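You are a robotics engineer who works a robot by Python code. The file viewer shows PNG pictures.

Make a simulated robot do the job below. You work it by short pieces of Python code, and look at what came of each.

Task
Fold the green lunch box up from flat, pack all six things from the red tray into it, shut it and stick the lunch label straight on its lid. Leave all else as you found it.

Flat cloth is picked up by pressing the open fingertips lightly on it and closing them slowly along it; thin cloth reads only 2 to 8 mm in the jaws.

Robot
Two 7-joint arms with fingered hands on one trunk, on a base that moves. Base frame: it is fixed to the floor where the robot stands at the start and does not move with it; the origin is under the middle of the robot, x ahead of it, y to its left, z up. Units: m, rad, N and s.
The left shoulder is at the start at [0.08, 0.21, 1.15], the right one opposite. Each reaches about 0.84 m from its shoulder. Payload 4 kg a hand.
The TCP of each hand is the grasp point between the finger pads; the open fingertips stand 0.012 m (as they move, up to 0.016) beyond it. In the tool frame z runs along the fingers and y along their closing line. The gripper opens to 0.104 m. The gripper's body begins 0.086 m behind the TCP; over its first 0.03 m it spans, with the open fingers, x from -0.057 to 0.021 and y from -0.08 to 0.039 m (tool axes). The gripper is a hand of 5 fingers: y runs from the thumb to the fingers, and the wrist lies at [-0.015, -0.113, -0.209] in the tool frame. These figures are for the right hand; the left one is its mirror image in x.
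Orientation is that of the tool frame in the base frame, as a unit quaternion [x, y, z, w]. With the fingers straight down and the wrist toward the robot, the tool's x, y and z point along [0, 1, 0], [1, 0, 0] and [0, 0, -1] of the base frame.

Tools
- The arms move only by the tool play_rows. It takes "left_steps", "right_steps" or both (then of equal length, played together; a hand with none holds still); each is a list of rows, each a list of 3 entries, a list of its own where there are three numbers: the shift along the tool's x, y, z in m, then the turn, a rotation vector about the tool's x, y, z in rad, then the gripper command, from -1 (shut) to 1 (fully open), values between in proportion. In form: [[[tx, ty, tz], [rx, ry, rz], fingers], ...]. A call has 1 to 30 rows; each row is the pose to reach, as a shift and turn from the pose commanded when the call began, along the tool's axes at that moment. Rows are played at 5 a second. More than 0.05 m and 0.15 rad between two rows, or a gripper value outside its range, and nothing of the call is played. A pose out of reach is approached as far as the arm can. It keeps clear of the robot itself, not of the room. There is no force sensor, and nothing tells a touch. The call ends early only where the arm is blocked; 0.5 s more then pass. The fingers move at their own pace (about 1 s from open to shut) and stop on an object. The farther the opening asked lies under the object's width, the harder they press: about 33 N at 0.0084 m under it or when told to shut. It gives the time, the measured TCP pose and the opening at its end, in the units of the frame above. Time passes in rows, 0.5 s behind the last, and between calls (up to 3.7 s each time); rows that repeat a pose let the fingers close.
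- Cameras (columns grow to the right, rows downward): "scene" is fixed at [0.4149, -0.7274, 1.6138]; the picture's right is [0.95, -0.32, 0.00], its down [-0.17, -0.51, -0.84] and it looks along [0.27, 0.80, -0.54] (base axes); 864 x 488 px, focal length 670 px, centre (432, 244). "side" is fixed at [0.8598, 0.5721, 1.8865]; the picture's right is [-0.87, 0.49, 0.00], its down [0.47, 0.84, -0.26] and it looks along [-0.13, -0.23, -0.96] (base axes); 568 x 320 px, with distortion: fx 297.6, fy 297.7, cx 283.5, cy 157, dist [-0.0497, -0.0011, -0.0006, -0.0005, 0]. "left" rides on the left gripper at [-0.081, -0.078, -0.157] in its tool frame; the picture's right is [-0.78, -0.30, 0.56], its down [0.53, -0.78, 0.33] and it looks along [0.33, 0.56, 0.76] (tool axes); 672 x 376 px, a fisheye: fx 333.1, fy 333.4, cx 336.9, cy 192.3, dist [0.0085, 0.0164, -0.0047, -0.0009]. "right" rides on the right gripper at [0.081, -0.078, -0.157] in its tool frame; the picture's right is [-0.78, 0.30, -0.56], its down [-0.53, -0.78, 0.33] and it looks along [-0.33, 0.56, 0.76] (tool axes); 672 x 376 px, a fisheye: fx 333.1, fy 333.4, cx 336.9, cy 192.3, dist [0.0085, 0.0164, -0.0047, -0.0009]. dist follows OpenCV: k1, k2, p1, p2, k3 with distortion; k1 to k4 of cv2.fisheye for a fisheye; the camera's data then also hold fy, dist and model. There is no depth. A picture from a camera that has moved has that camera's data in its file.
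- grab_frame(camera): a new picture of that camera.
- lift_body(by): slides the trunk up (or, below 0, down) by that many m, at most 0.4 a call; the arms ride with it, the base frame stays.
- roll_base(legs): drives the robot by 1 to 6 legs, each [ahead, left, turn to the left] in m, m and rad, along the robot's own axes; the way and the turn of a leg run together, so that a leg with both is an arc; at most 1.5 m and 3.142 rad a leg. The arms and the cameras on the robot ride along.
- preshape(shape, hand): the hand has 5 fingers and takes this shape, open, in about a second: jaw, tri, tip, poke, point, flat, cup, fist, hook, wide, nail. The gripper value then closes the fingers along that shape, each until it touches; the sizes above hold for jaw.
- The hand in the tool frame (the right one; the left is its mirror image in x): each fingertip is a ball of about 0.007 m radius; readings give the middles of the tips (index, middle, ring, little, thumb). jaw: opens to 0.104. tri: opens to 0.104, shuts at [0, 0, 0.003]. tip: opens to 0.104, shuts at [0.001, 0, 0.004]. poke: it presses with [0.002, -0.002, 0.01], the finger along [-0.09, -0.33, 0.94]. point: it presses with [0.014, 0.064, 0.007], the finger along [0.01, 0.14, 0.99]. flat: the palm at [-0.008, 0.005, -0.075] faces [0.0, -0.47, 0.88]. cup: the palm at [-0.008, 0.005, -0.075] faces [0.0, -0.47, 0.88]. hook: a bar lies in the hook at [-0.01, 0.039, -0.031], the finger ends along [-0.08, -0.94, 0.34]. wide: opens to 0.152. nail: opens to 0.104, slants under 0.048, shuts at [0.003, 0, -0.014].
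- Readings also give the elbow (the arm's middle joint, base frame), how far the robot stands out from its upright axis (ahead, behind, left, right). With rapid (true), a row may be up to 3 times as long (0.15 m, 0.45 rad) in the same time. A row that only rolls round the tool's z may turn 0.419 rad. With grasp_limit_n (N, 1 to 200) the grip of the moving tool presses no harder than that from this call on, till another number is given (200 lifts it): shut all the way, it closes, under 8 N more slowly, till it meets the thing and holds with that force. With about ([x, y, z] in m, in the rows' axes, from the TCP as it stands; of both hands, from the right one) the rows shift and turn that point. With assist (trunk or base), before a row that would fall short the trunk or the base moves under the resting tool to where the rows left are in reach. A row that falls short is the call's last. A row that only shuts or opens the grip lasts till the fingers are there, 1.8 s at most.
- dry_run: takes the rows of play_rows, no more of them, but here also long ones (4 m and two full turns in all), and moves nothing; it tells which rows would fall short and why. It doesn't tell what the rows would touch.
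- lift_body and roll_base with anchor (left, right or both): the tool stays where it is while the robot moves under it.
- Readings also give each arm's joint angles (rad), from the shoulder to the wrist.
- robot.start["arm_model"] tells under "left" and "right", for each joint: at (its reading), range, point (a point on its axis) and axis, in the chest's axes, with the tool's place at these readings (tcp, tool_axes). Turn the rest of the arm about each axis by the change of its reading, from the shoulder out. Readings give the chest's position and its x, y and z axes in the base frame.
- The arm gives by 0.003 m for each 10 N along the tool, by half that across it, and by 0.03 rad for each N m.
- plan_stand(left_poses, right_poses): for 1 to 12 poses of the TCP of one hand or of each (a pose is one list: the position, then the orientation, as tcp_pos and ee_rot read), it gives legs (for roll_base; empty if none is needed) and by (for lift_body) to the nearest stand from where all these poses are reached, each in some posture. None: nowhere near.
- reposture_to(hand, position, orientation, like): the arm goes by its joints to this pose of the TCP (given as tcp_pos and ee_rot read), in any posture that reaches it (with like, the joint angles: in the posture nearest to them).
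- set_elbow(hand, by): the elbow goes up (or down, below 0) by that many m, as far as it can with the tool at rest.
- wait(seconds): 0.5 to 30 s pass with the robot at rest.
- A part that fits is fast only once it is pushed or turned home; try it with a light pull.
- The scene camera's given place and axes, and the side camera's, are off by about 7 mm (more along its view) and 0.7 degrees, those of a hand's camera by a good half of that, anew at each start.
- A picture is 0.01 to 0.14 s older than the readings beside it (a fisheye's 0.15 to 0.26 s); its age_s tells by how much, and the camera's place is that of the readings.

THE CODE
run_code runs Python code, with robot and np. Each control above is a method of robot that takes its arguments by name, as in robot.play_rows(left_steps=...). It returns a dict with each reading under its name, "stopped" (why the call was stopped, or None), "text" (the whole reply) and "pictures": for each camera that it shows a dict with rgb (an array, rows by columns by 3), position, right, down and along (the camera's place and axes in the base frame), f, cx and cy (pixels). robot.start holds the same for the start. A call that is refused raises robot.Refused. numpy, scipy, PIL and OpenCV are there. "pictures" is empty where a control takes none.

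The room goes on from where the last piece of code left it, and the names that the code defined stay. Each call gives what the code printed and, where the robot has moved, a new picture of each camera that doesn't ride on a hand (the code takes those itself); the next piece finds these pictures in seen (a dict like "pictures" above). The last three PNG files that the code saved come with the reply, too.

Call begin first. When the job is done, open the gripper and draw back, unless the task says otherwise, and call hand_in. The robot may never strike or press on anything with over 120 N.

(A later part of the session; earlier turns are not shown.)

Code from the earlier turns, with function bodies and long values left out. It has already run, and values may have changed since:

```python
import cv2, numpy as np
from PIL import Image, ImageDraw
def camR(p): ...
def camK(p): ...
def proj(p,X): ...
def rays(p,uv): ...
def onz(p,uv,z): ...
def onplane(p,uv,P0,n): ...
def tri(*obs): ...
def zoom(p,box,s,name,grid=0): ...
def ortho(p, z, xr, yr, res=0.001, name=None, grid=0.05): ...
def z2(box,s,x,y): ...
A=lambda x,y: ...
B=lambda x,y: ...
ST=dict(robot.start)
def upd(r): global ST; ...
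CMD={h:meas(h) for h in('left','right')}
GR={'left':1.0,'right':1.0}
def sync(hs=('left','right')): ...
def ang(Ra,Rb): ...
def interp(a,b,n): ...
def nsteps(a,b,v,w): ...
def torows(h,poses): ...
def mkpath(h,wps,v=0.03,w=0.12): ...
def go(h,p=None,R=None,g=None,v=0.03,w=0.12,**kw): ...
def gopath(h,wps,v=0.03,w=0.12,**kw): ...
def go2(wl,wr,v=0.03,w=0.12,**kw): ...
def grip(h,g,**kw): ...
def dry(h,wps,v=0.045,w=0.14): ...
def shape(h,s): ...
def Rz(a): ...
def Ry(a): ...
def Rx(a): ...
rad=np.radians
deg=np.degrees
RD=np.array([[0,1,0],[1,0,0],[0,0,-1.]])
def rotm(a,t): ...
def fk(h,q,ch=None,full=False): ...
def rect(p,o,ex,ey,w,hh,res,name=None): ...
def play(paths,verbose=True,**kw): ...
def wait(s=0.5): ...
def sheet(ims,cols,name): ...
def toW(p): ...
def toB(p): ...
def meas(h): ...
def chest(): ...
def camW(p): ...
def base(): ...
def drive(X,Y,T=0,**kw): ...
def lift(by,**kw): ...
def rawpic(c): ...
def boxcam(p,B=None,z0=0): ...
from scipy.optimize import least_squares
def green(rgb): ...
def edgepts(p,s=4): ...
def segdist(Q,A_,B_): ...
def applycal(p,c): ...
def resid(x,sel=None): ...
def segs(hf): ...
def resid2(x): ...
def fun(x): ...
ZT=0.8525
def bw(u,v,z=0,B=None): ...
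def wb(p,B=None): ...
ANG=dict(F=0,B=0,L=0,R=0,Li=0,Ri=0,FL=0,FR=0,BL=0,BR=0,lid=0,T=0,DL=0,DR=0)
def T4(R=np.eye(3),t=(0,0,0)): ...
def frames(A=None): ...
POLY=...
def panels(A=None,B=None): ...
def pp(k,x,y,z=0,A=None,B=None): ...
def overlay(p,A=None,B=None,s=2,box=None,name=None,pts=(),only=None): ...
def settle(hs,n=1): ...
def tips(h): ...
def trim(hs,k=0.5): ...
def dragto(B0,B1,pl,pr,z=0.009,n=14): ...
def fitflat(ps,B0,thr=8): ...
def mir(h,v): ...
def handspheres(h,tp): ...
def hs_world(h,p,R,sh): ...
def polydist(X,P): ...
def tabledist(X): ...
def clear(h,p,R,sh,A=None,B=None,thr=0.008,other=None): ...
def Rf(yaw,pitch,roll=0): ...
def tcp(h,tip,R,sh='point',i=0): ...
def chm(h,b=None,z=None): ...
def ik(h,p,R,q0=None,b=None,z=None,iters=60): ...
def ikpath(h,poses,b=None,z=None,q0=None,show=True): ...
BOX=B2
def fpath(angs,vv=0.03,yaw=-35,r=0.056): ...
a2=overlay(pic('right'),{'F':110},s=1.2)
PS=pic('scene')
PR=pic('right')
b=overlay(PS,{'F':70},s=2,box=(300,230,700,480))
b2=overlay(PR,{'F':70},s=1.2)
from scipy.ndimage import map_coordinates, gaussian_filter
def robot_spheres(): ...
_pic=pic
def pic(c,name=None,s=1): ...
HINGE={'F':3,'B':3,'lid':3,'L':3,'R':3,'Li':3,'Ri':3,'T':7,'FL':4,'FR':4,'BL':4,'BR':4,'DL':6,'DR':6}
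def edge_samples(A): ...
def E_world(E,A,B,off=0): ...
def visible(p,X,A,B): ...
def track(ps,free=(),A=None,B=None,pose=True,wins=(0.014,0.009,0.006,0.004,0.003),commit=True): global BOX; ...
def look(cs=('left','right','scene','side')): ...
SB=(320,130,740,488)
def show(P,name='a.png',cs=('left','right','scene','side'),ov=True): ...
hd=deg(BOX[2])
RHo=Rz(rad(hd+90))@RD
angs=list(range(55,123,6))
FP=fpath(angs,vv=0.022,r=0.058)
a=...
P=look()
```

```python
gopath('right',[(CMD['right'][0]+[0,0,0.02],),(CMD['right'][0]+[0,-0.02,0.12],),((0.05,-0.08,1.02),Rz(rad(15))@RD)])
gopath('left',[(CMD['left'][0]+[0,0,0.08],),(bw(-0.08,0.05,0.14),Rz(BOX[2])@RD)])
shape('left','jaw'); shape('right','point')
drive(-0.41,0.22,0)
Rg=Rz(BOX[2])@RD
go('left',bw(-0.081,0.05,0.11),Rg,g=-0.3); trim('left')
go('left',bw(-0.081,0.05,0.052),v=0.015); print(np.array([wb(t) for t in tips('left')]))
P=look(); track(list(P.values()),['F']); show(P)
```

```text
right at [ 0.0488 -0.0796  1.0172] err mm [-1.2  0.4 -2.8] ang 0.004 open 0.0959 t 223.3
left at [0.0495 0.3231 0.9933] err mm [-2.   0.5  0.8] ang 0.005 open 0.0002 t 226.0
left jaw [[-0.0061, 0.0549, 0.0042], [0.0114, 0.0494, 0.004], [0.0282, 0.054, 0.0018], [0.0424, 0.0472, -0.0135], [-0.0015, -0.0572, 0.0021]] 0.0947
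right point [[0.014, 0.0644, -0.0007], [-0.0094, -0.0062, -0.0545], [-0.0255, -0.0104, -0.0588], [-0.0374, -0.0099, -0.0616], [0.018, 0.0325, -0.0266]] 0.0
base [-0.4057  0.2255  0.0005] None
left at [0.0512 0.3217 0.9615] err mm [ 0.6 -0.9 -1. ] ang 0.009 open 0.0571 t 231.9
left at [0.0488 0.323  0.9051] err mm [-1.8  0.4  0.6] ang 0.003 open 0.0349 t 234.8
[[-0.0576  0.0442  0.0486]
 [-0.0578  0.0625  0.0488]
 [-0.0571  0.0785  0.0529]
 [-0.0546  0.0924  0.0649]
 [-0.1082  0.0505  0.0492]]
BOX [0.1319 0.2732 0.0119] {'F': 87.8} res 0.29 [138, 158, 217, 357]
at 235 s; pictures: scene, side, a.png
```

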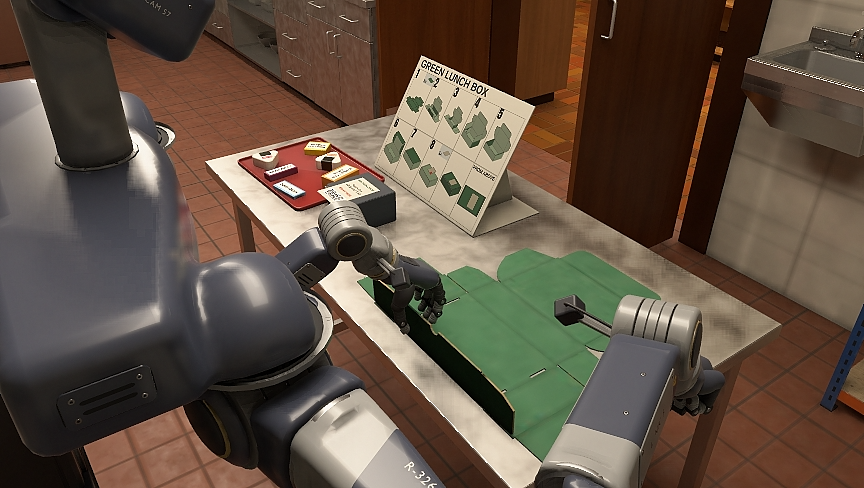

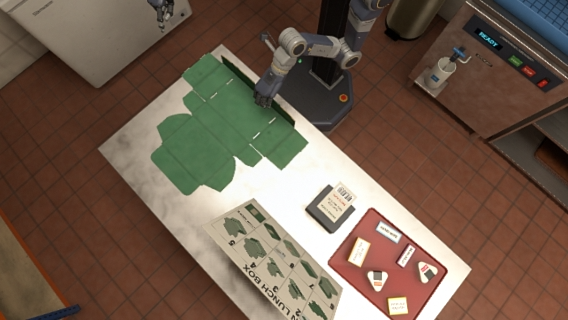

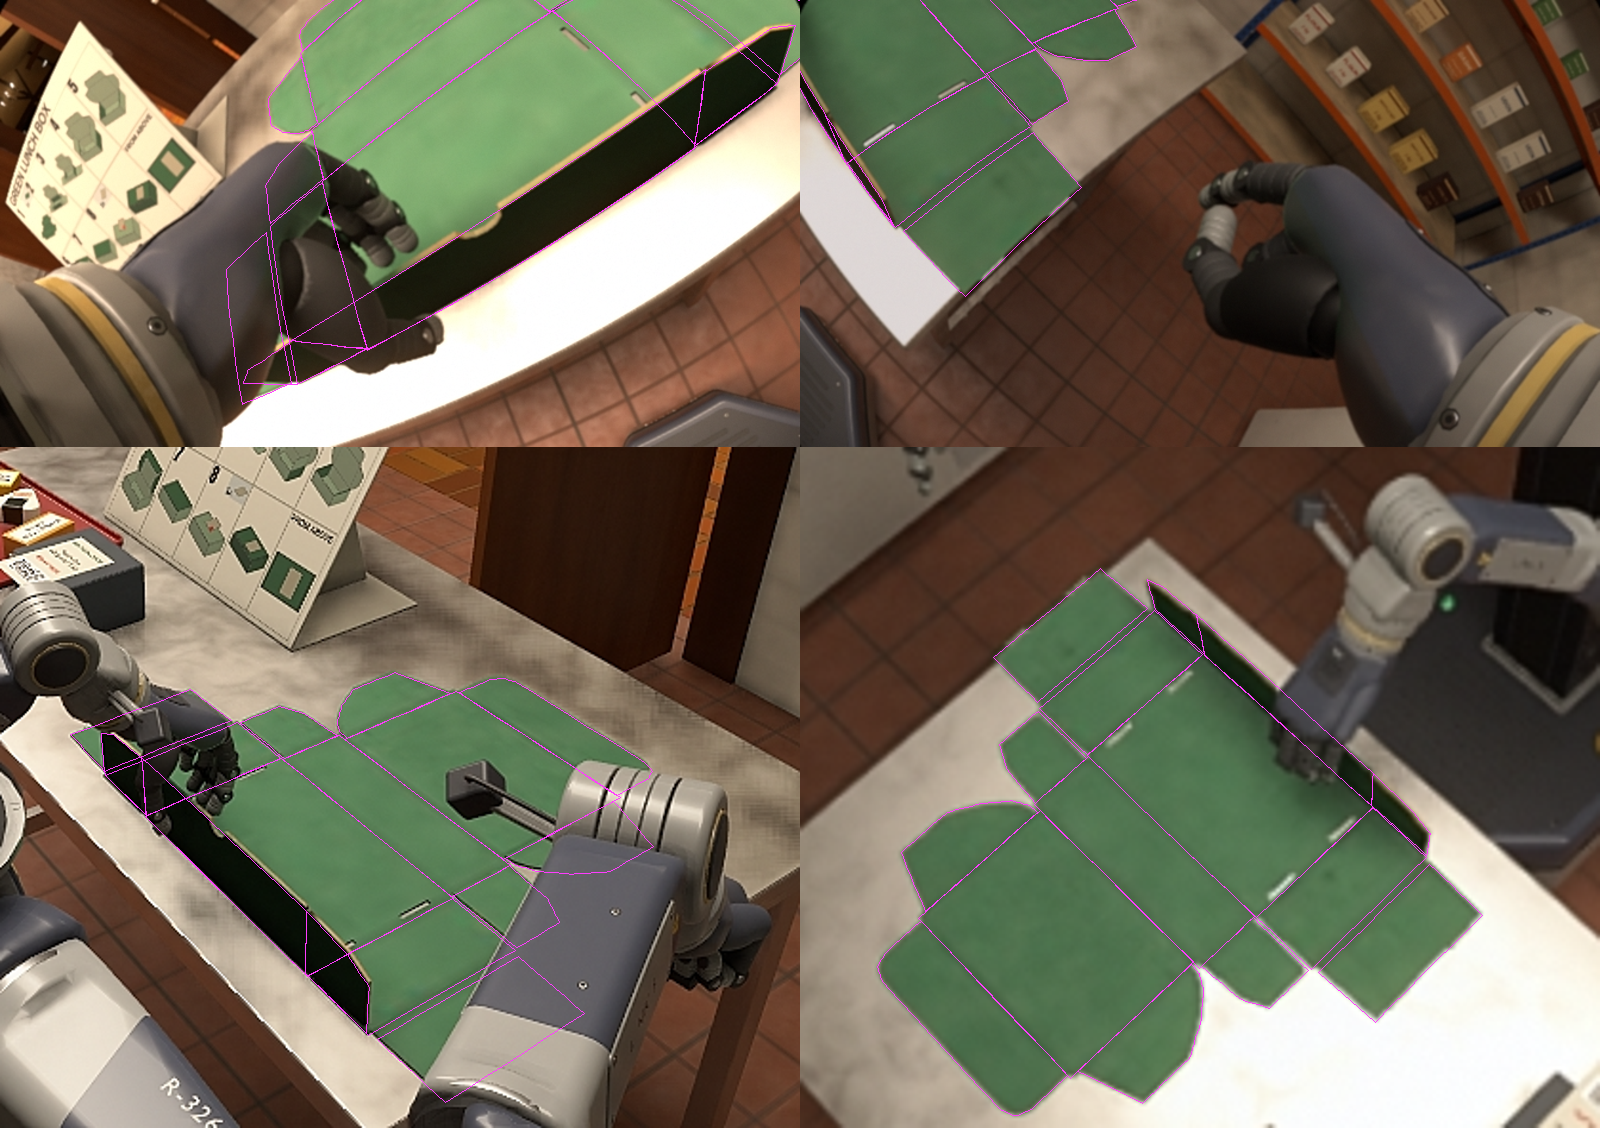

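```python
def carry(h,Bs,dz=0.0015,v=0.012,w=0.06,run=True):
    p,R=CMD[h]; loc=wb(p); Rl_=Rz(-BOX[2])@R; P=[]; B0=np.array(BOX)
    for B1 in Bs:
        B1=np.array(B1); n=int(max(np.linalg.norm(B1[:2]-B0[:2])/v,abs(B1[2]-B0[2])/w,1))+1
        for i in range(1,n+1):
            B=B0+(B1-B0)*i/n; P.append((bw(loc[0],loc[1],loc[2]+dz,B),Rz(B[2])@Rl_,GR[h]))
        B0=B1
    if run: play({h:P})
    return P
grip('left',-1); wait(0.5); print(np.array([wb(t) for t in tips('left')]))
Pth=carry('left',[(0.135,0.275,rad(-90)),(0.17,0.335,rad(-90))],run=False)
dry('left',Pth)
carry('left',[(0.133,0.274,rad(-30))])
P=look(); track(list(P.values()),['F'],B=[0.133,0.274,rad(-28)],wins=(0.025,0.014,0.009,0.005,0.003)); show(P)
```

```text
left at [0.0488 0.3228 0.9054] err mm [-1.8  0.2  0.9] ang 0.002 open 0.0001 t 236.5
[[-0.0778  0.045   0.0479]
 [-0.0773  0.0599  0.0499]
 [-0.08    0.0777  0.0532]
 [-0.0805  0.0937  0.0653]
 [-0.0885  0.0492  0.0498]]
every row is in reach
left fingertips at the last pose, as now bent (base frame): [[0.797, 0.238, 0.903], [0.813, 0.243, 0.905], [0.828, 0.249, 0.908], [0.844, 0.255, 0.92], [0.799, 0.25, 0.905]]
left at [0.0868 0.3578 0.9092] err mm [-1.4 -0.2  3.2] ang 0.007 open 0.0001 t 239.2
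BOX [ 0.1469  0.2833 -0.4521] {'F': 83.3} res 0.9 [56, 33, 96, 176]
at 239 s; pictures: scene, side, a.png
```

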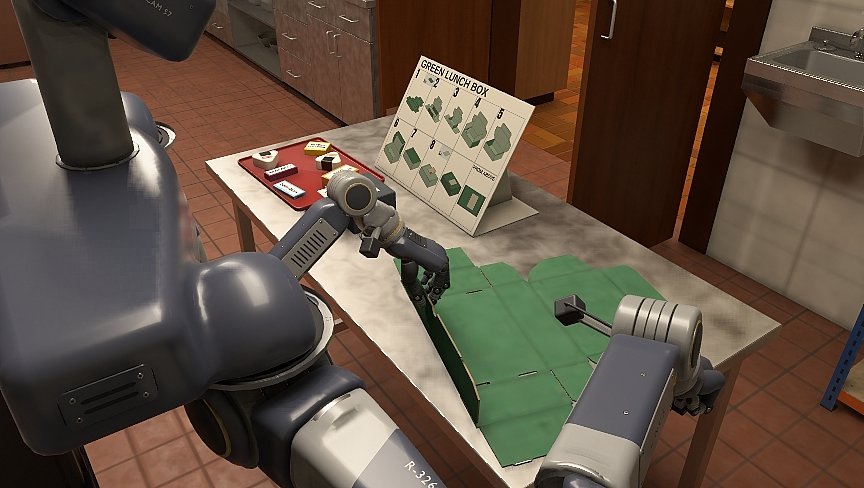

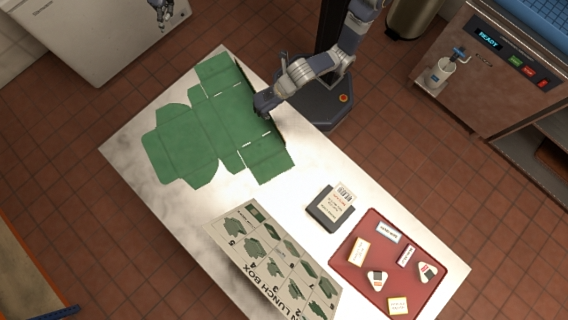

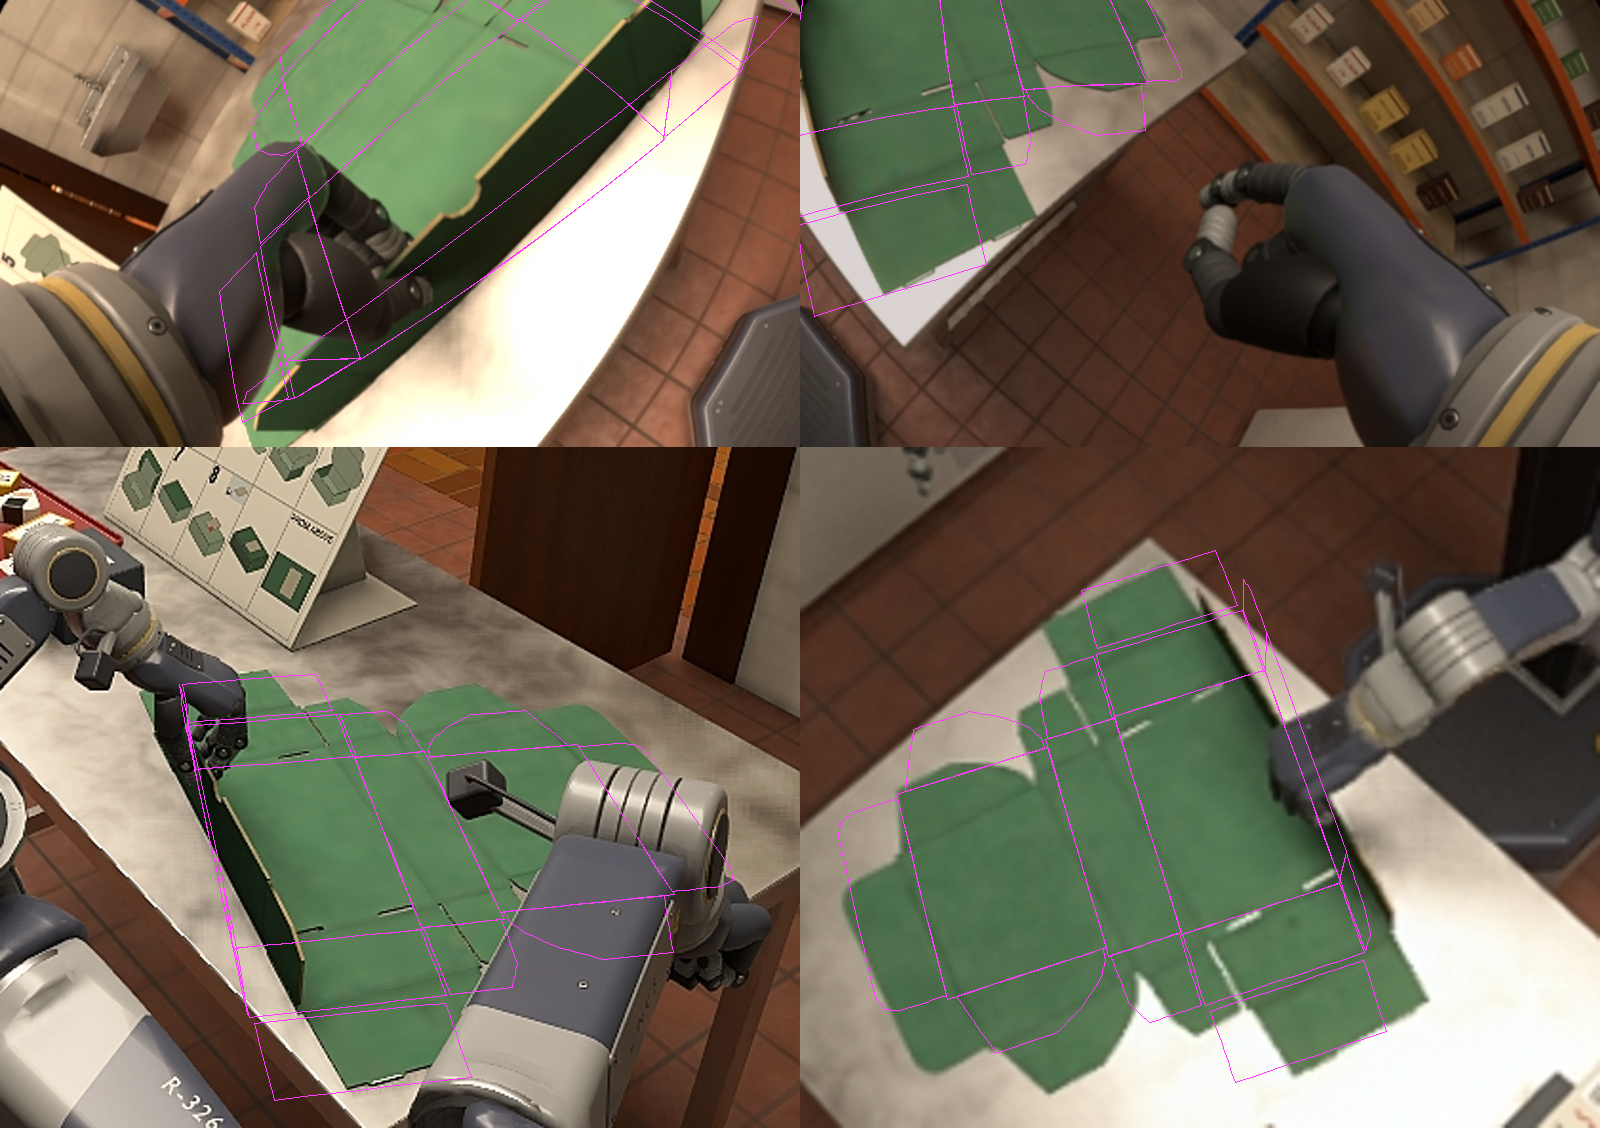

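```python
from scipy.optimize import minimize
def gmask(p):
    a=p['rgb'].astype(np.float32); return ((a[...,1]>a[...,0]*1.12+2)&(a[...,1]>a[...,2]*1.1+1)).astype(np.float32)
def occmask(p):
    m=np.zeros(p['rgb'].shape[:2],np.uint8)
    if 'occ' in p:
        S=p['occ']; d=np.linalg.norm(S[:,:3]-p['position'],axis=1); k=(d>S[:,3]+0.012)&((S[:,:3]-p['position'])@p['along']>0.2*d); S=S[k]; d=d[k]
        for (u,v),r in zip(proj(p,S[:,:3]),p['f']*np.arcsin(S[:,3]/d)*1.1): cv2.circle(m,(int(u),int(v)),int(r)+1,1,-1)
    return m
def sil(p,A,B):
    m=np.zeros(p['rgb'].shape[:2],np.uint8)
    for k,Q in panels(A,B).items():
        Q=np.concatenate([np.linspace(Q[i],Q[(i+1)%len(Q)],4,endpoint=False) for i in range(len(Q))])
        cv2.fillPoly(m,[(proj(p,Q)*8).astype(np.int32)],255,cv2.LINE_AA,3)
    return m.astype(np.float32)/255
def coarse(ps,free=(),A=None,B=None,pose=True,step=(0.03,0.03,0.2),astep=15):
    A={**ANG,**(A or {})}; B=list(BOX if B is None else B); free=list(free); G=[gmask(p) for p in ps]; V=[(1-occmask(p))*np.maximum(g,(p['rgb'].max(2)>32)) for p,g in zip(ps,G)]
    def f(z):
        Az={**A,**dict(zip(free,z[3:]))}; return sum((abs(sil(p,Az,z[:3] if pose else B)-g)*v).sum()/(p['f']/np.linalg.norm(bw(0,0,0,B)-p['position']))**2 for p,g,v in zip(ps,G,V))
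    z=np.r_[B,[A[k] for k in free]]; st=np.r_[step,[astep]*len(free)]
    for sc in(1,0.4):
        s=minimize(f,z,method='Nelder-Mead',options=dict(initial_simplex=np.r_[[z],z+np.diag(st*sc)],maxfev=60*len(z),xatol=1e-3,fatol=1e-6)); z=s.x
    A.update({k:float(v) for k,v in zip(free,z[3:])}); print('coarse',z.round(3)); return A,(list(z[:3]) if pose else B)
def locate(free=(),A=None,B=None,co=True,name='a.png',cs=('left','right','scene','side'),**kw):
    global P
    wait(0.5); P=look()
    if co: A,B=coarse([P['scene'],P['side']],free,A,B)
    track(list(P.values()),free,A,B,**kw)
    if name: show(P,name,cs)
locate(['F'],{'F':88},[0.17,0.3,rad(-17)])
print(np.array([wb(t) for t in tips('left')]))
```

```text
coarse [  0.148   0.285  -0.272 108.627]
BOX [ 0.1498  0.2873 -0.2821] {'F': 92.4} res 0.29 [159, 155, 204, 354]
[[-0.0747  0.0425  0.0516]
 [-0.0735  0.0589  0.0534]
 [-0.0728  0.0759  0.0578]
 [-0.0703  0.0912  0.0692]
 [-0.0856  0.049   0.0547]]
at 240 s; pictures: scene, side, a.png
```

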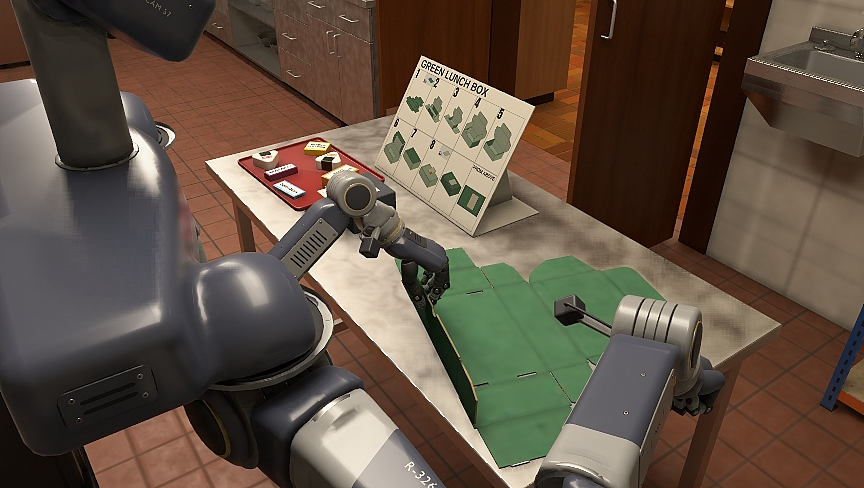

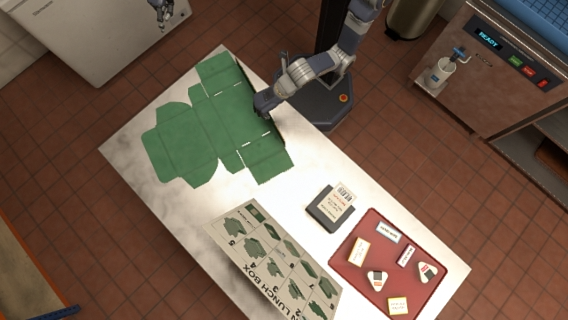

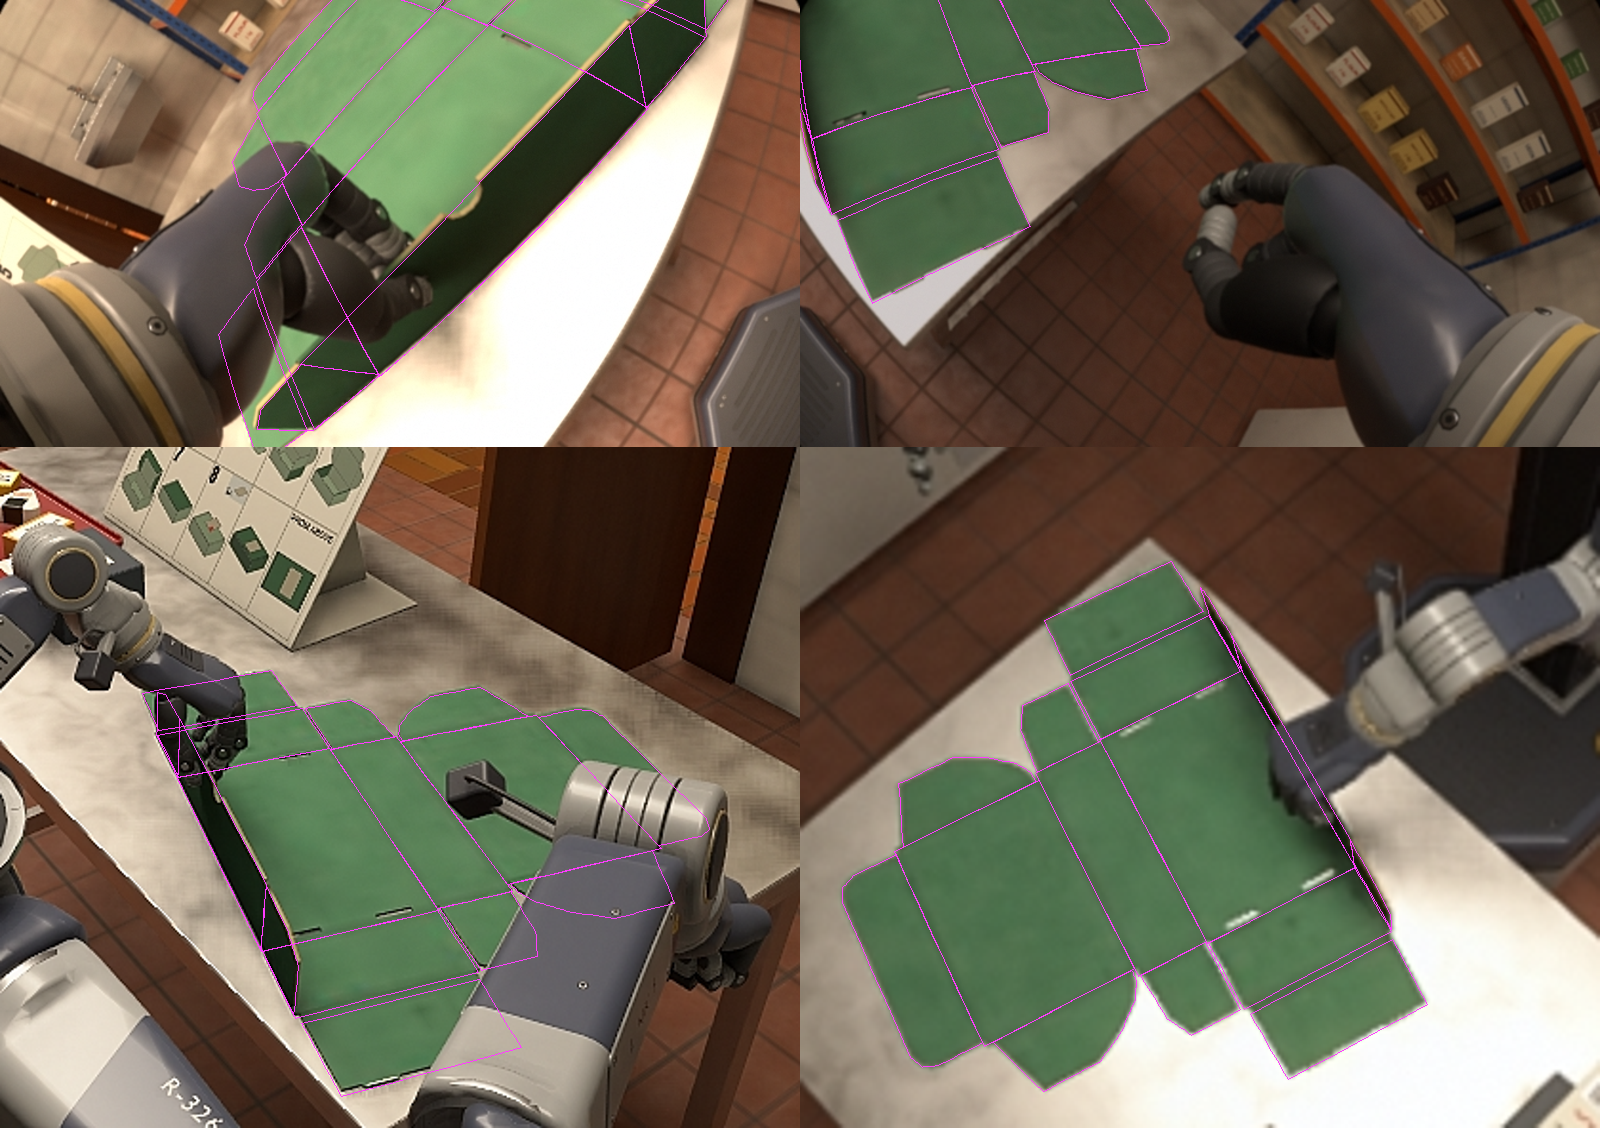

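```python
for tgt in [(0.14,0.28,rad(-40)),(0.145,0.29,rad(-65)),(0.16,0.315,rad(-88))]:
    carry('left',[tgt],dz=0)
    locate(['F'],B=list(tgt),name=None)
    print(wb(meas('left')[0]), deg(ang(meas('left')[1],Rz(BOX[2])@RD)))
    if abs(BOX[2]-tgt[2])>rad(12): break
show(P)
```

```text
left at [0.111  0.3685 0.9066] err mm [-1.2 -1.   0.6] ang 0.002 open 0.0001 t 241.3
coarse [  0.139   0.279  -0.687 105.289]
BOX [ 0.1405  0.2802 -0.6867] {'F': 93.1} res 0.25 [155, 123, 187, 354]
[-0.0789  0.0493  0.0542] 14.247224219037825
left at [0.156  0.3843 0.9074] err mm [-2.2  1.6  1.4] ang 0.002 open 0.0001 t 244.0
coarse [ 0.144  0.294 -1.155 95.909]
BOX [ 0.1437  0.2918 -1.1582] {'F': 93.1} res 0.28 [156, 125, 211, 353]
[-0.0796  0.0484  0.0548] 13.05143312949086
left at [0.204  0.3932 0.9077] err mm [-3.  -1.   1.7] ang 0.006 open 0.0001 t 246.3
coarse [ 0.157  0.317 -1.545 96.826]
BOX [ 0.1584  0.3142 -1.5512] {'F': 93.3} res 0.28 [157, 100, 214, 258]
[-0.0781  0.0471  0.0552] 11.75995269271875
at 247 s; pictures: scene, side, a.png
```

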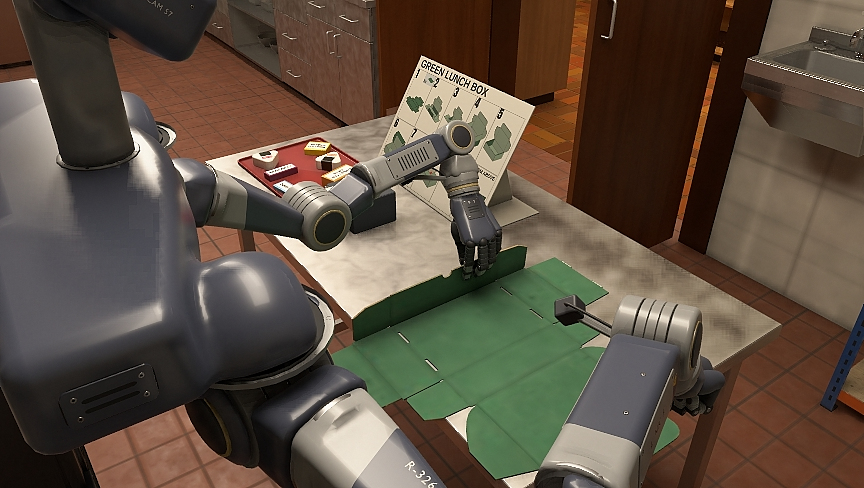

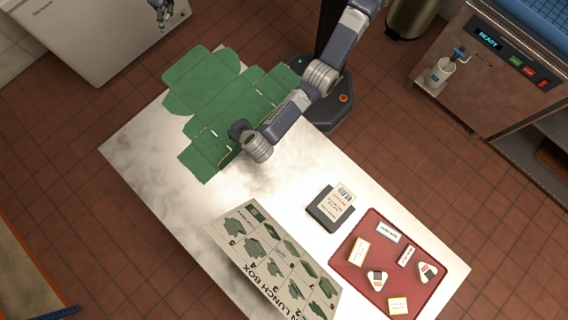

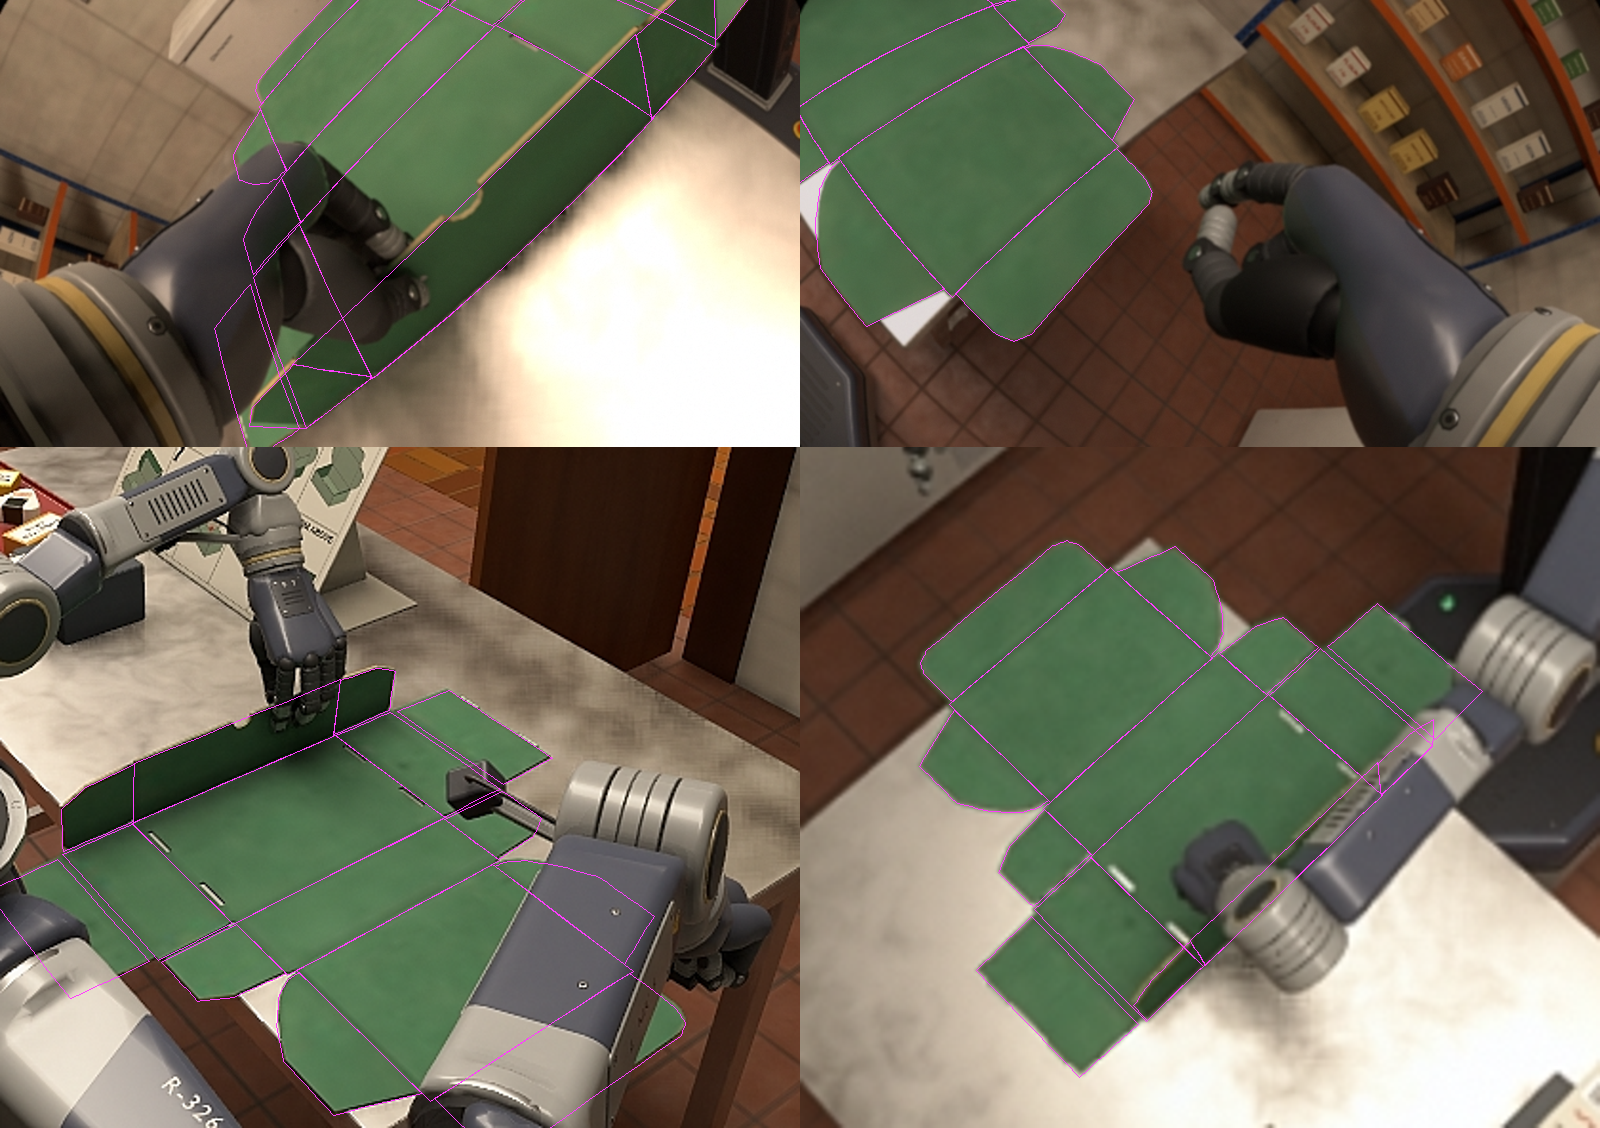

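```python
grip('left',-0.2); 
gopath('left',[(CMD['left'][0]+[0,0,0.07],),(bw(0.12,0.0,0.13),Rz(rad(-30))@RD,1.0)])
drive(-0.39,0.10,0)
locate(['F'],co=False,name=None)
def hold(h,u,v,yaw,z=0.002,pre=True):
    R=Rz(rad(yaw))@RD
    if pre: go(h,bw(u,v,0.03),R,g=1.0,verbose=False); trim(h)
    go(h,bw(u,v,z),R,v=0.009); print('  tips',np.array([wb(t) for t in tips(h)]).round(3).tolist())
hd=deg(BOX[2])
def foldpath(h,k,angs,r,s,Rfun,off=lambda a:0.008,A=None,sh='point'):
    out=[]
    for a in angs:
        R=Rfun(a); rr=r(a) if callable(r) else r; ss=s(a) if callable(s) else s
        out.append((tcp(h,pp(k,rr,ss,-off(a),{**(A or {}),k:a}),R,sh),R))
    return out
def report(h,k,angs,FP,other=None,step=2,A=None,sh='point'):
    for i in sorted(set(list(range(0,len(FP),step))+[len(FP)-1])):
        Ai={**(A or {}),k:angs[i]}; print(angs[i],clear(h,*FP[i][:2],sh,Ai,other=other),'  ||',clear(*other,Ai) if other else '')
HL=('left',bw(0.262,0.0,0.010),Rz(rad(hd+90))@RD,'jaw')
angs=list(range(0,104,8))+[101]
FP=foldpath('right','T',angs,0.052,0.0,lambda a:Rf(hd+90+55,np.interp(a,[0,60,101],[8,12,25])),lambda a:0.008+np.interp(a,[0,40,70],[0.004,0.003,0]))
report('right','T',angs,FP,HL)
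ikpath('right',FP[::3]); ikpath('left',[HL[1:3]])
```

```text
left at [0.2038 0.3931 0.9078] err mm [-3.2 -1.   1.8] ang 0.006 open 0.0396 t 248.3
left at [0.1599 0.1954 0.9823] err mm [-0.8  1.2 -0.2] ang 0.006 open 0.0987 t 251.6
base [-0.3867  0.0945  0.0015] None
BOX [ 0.1582  0.3138 -1.5567] {'F': 86.8} res 0.15 [72, 52, 125, 356]
0 T:f0t -6   || lid:f1t -2 | table:f1t 0
16 T:f0m -7   || lid:f1t -2 | table:f1t 0
32 T:f0m -3   || lid:f1t -2 | table:f1t 0
48 T:f0t 0   || lid:f1t -2 | table:f1t 0
64 T:f0t 1   || lid:f1t -2 | table:f1t 0
80 T:f0t 0   || lid:f1t -2 | table:f1t 0
96 T:f0t 0   || lid:f1t -2 | table:f1t 0
101 T:f0t 0   || lid:f1t -2 | table:f1t 0
[ 0.77  0.41 -0.59  0.77  1.95 -1.34 -2.04] err 0.000 margin 0.67 j6 elbow [-0.23 -0.2   0.93]
[ 0.73  0.36 -0.44  0.93  1.79 -1.35 -1.9 ] err 0.000 margin 0.66 j6 elbow [-0.24 -0.19  0.93]
[ 0.72  0.32 -0.4   1.07  1.71 -1.33 -1.79] err 0.000 margin 0.68 j6 elbow [-0.25 -0.18  0.92]
[ 0.72  0.29 -0.44  1.24  1.59 -1.27 -1.62] err 0.000 margin 0.74 j6 elbow [-0.25 -0.17  0.92]
[ 0.73  0.28 -0.52  1.39  1.41 -1.22 -1.42] err 0.000 margin 0.79 j6 elbow [-0.26 -0.17  0.92]
[-0.58  0.56 -0.01  1.37 -0.35 -1.37  0.59] err 0.000 margin 0.64 j6 elbow [-0.18  0.22  0.95]
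at 254 s; pictures: scene, side
```

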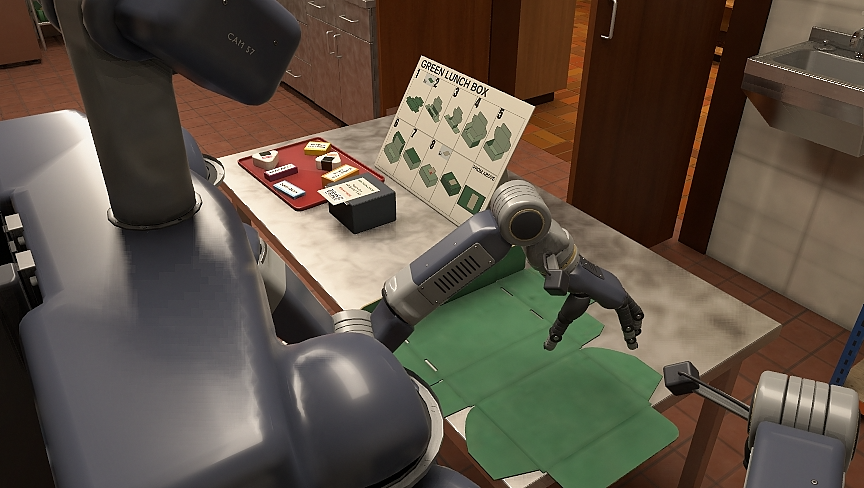

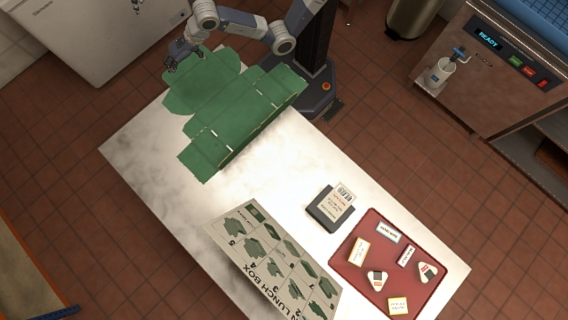

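```python
def elbow(h,by):
    r=upd(robot.set_elbow(hand=h,by=by)); print(h,'elbow',toW(ST[h+'_elbow']),ST[h+'_joint angles'])
print(toW(ST['left_elbow']),toW(ST['right_elbow']))
elbow('left',0.12)
hold('left',0.262,0.0,hd+90)
R=FP[0][1]; pre=pp('T',0.11,-0.04,-0.028)
gopath('right',[(tcp('right',pre+[0,0,0.10],R),R),(tcp('right',pre,R),R)]); trim('right')
go('right',tcp('right',pp('T',0.052,0,-0.022),R),R,v=0.015)
gopath('right',FP[:7],v=0.012)
locate(['T'],{'T':48},co=False)
```

```text
[-0.1277  0.2404  0.9921] [-0.2616 -0.4078  1.2359]
left elbow [-0.0511  0.4116  1.1107] [0.307, 1.23, -1.272, 1.487, 0.848, -1.25, 0.565]
left at [0.1616 0.0509 0.8617] err mm [-0.3 -1.   7.2] ang 0.02 open 0.0978 t 260.2
  tips [[0.269, 0.058, 0.008], [0.252, 0.059, 0.007], [0.236, 0.058, 0.011], [0.22, 0.054, 0.029], [0.263, -0.059, 0.006]]
right at [ 0.1147 -0.1452  0.7752] err mm [-0.  -1.7  2.1] ang 0.002 open 0.0 t 264.3
right at [ 0.1541 -0.0823  0.7791] err mm [ 0.1  2.6 -0. ] ang 0.004 open 0.0 t 267.2
right at [ 0.1542 -0.0753  0.8336] err mm [ 2.   2.3 -1.5] ang 0.002 open 0.0959 t 269.1
BOX [ 0.1582  0.3132 -1.5506] {'T': 46.0} res 0.3 [70, 178, 250, 327]
at 270 s; pictures: scene, side, a.png
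```

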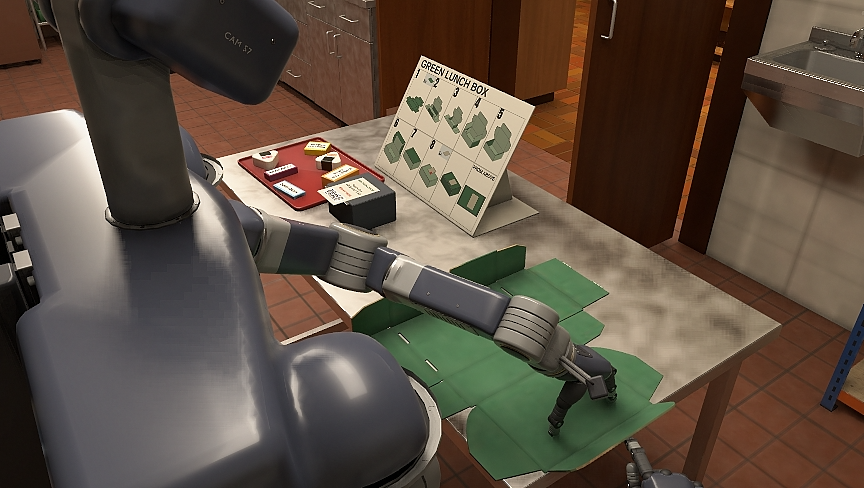

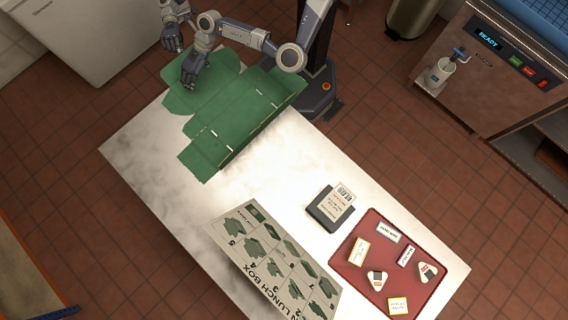

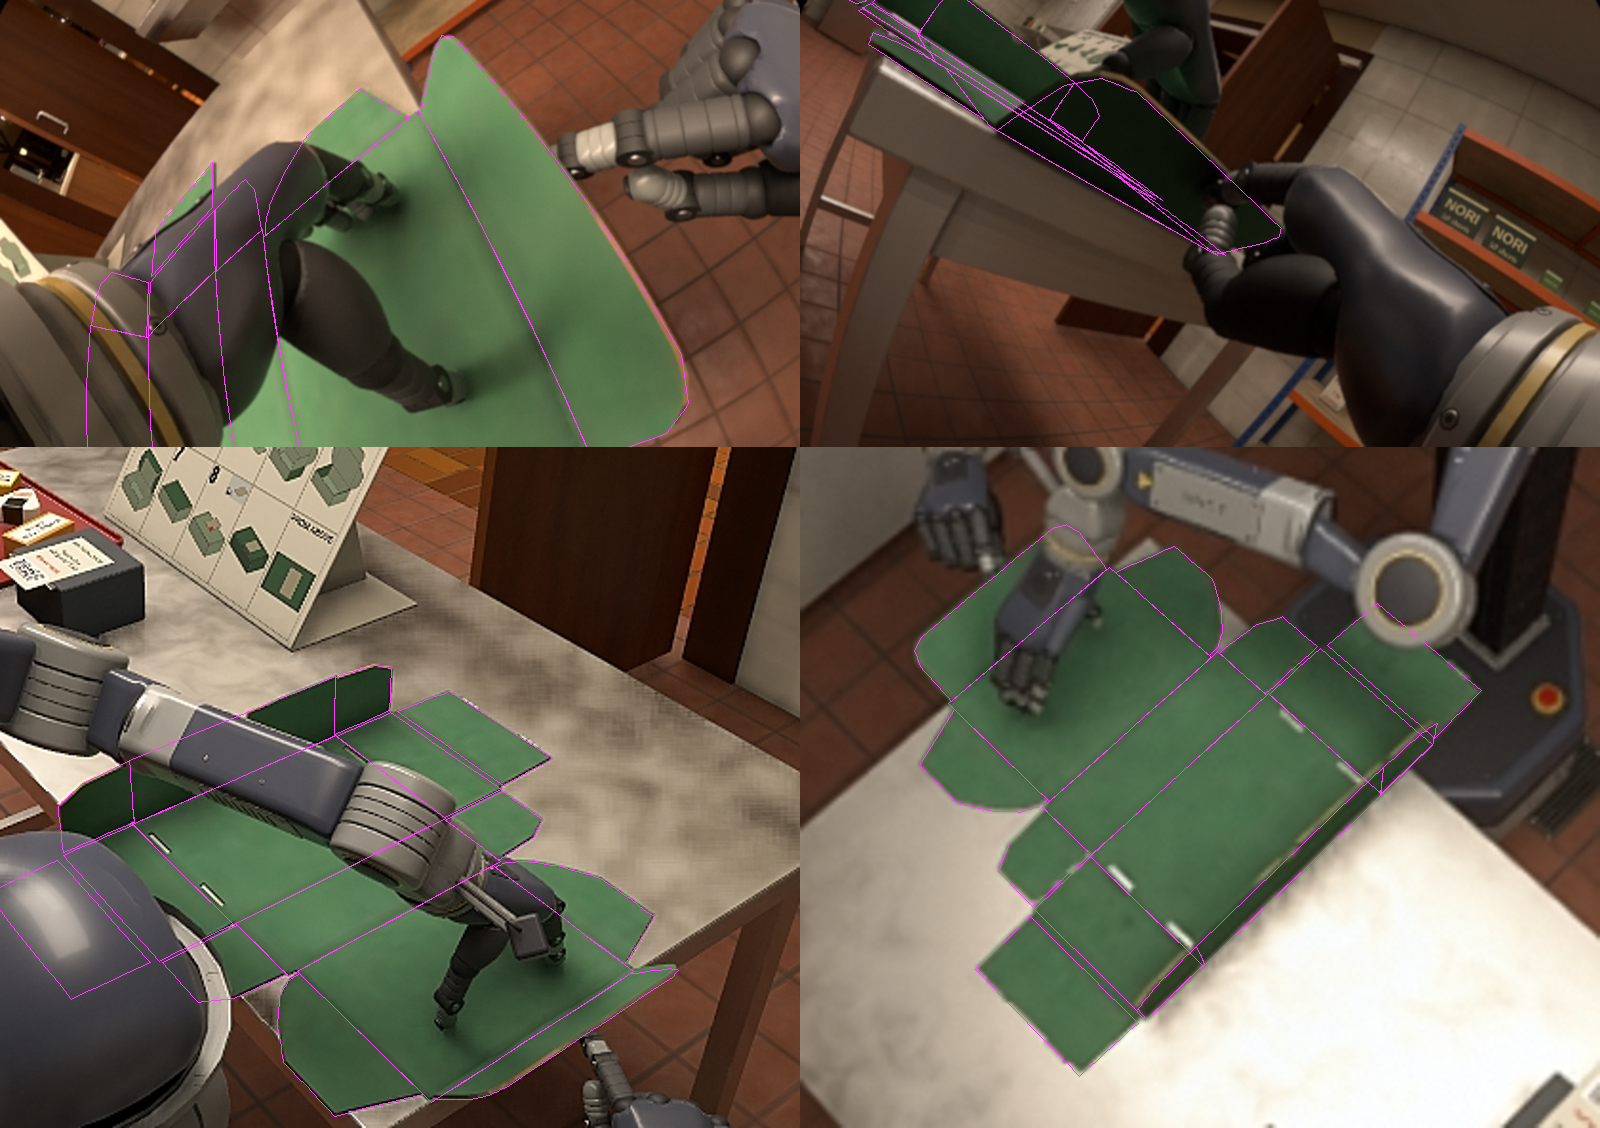

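```python
gopath('right',FP[7:],v=0.012)
locate(['T'],{'T':100},co=False,name=None)
gopath('right',[FP[-3],FP[-5],FP[-7],(FP[-7][0]+[-0.02,-0.05,0.0],FP[-7][1])],v=0.015)
locate(['T','lid'],{'T':68},co=False)
```

```text
right at [ 0.146  -0.0441  0.8661] err mm [ 0.4 -2.2 -0.8] ang 0.006 open 0.0 t 274.1
BOX [ 0.158   0.3147 -1.5552] {'T': 99.7} res 0.3 [67, 184, 238, 326]
right at [ 0.1337 -0.1218  0.842 ] err mm [1.9 0.7 0.5] ang 0.005 open 0.0963 t 279.8
BOX [ 0.1588  0.314  -1.5526] {'T': 71.3, 'lid': 0.2} res 0.28 [67, 193, 254, 332]
at 281 s; pictures: scene, side, a.png
```

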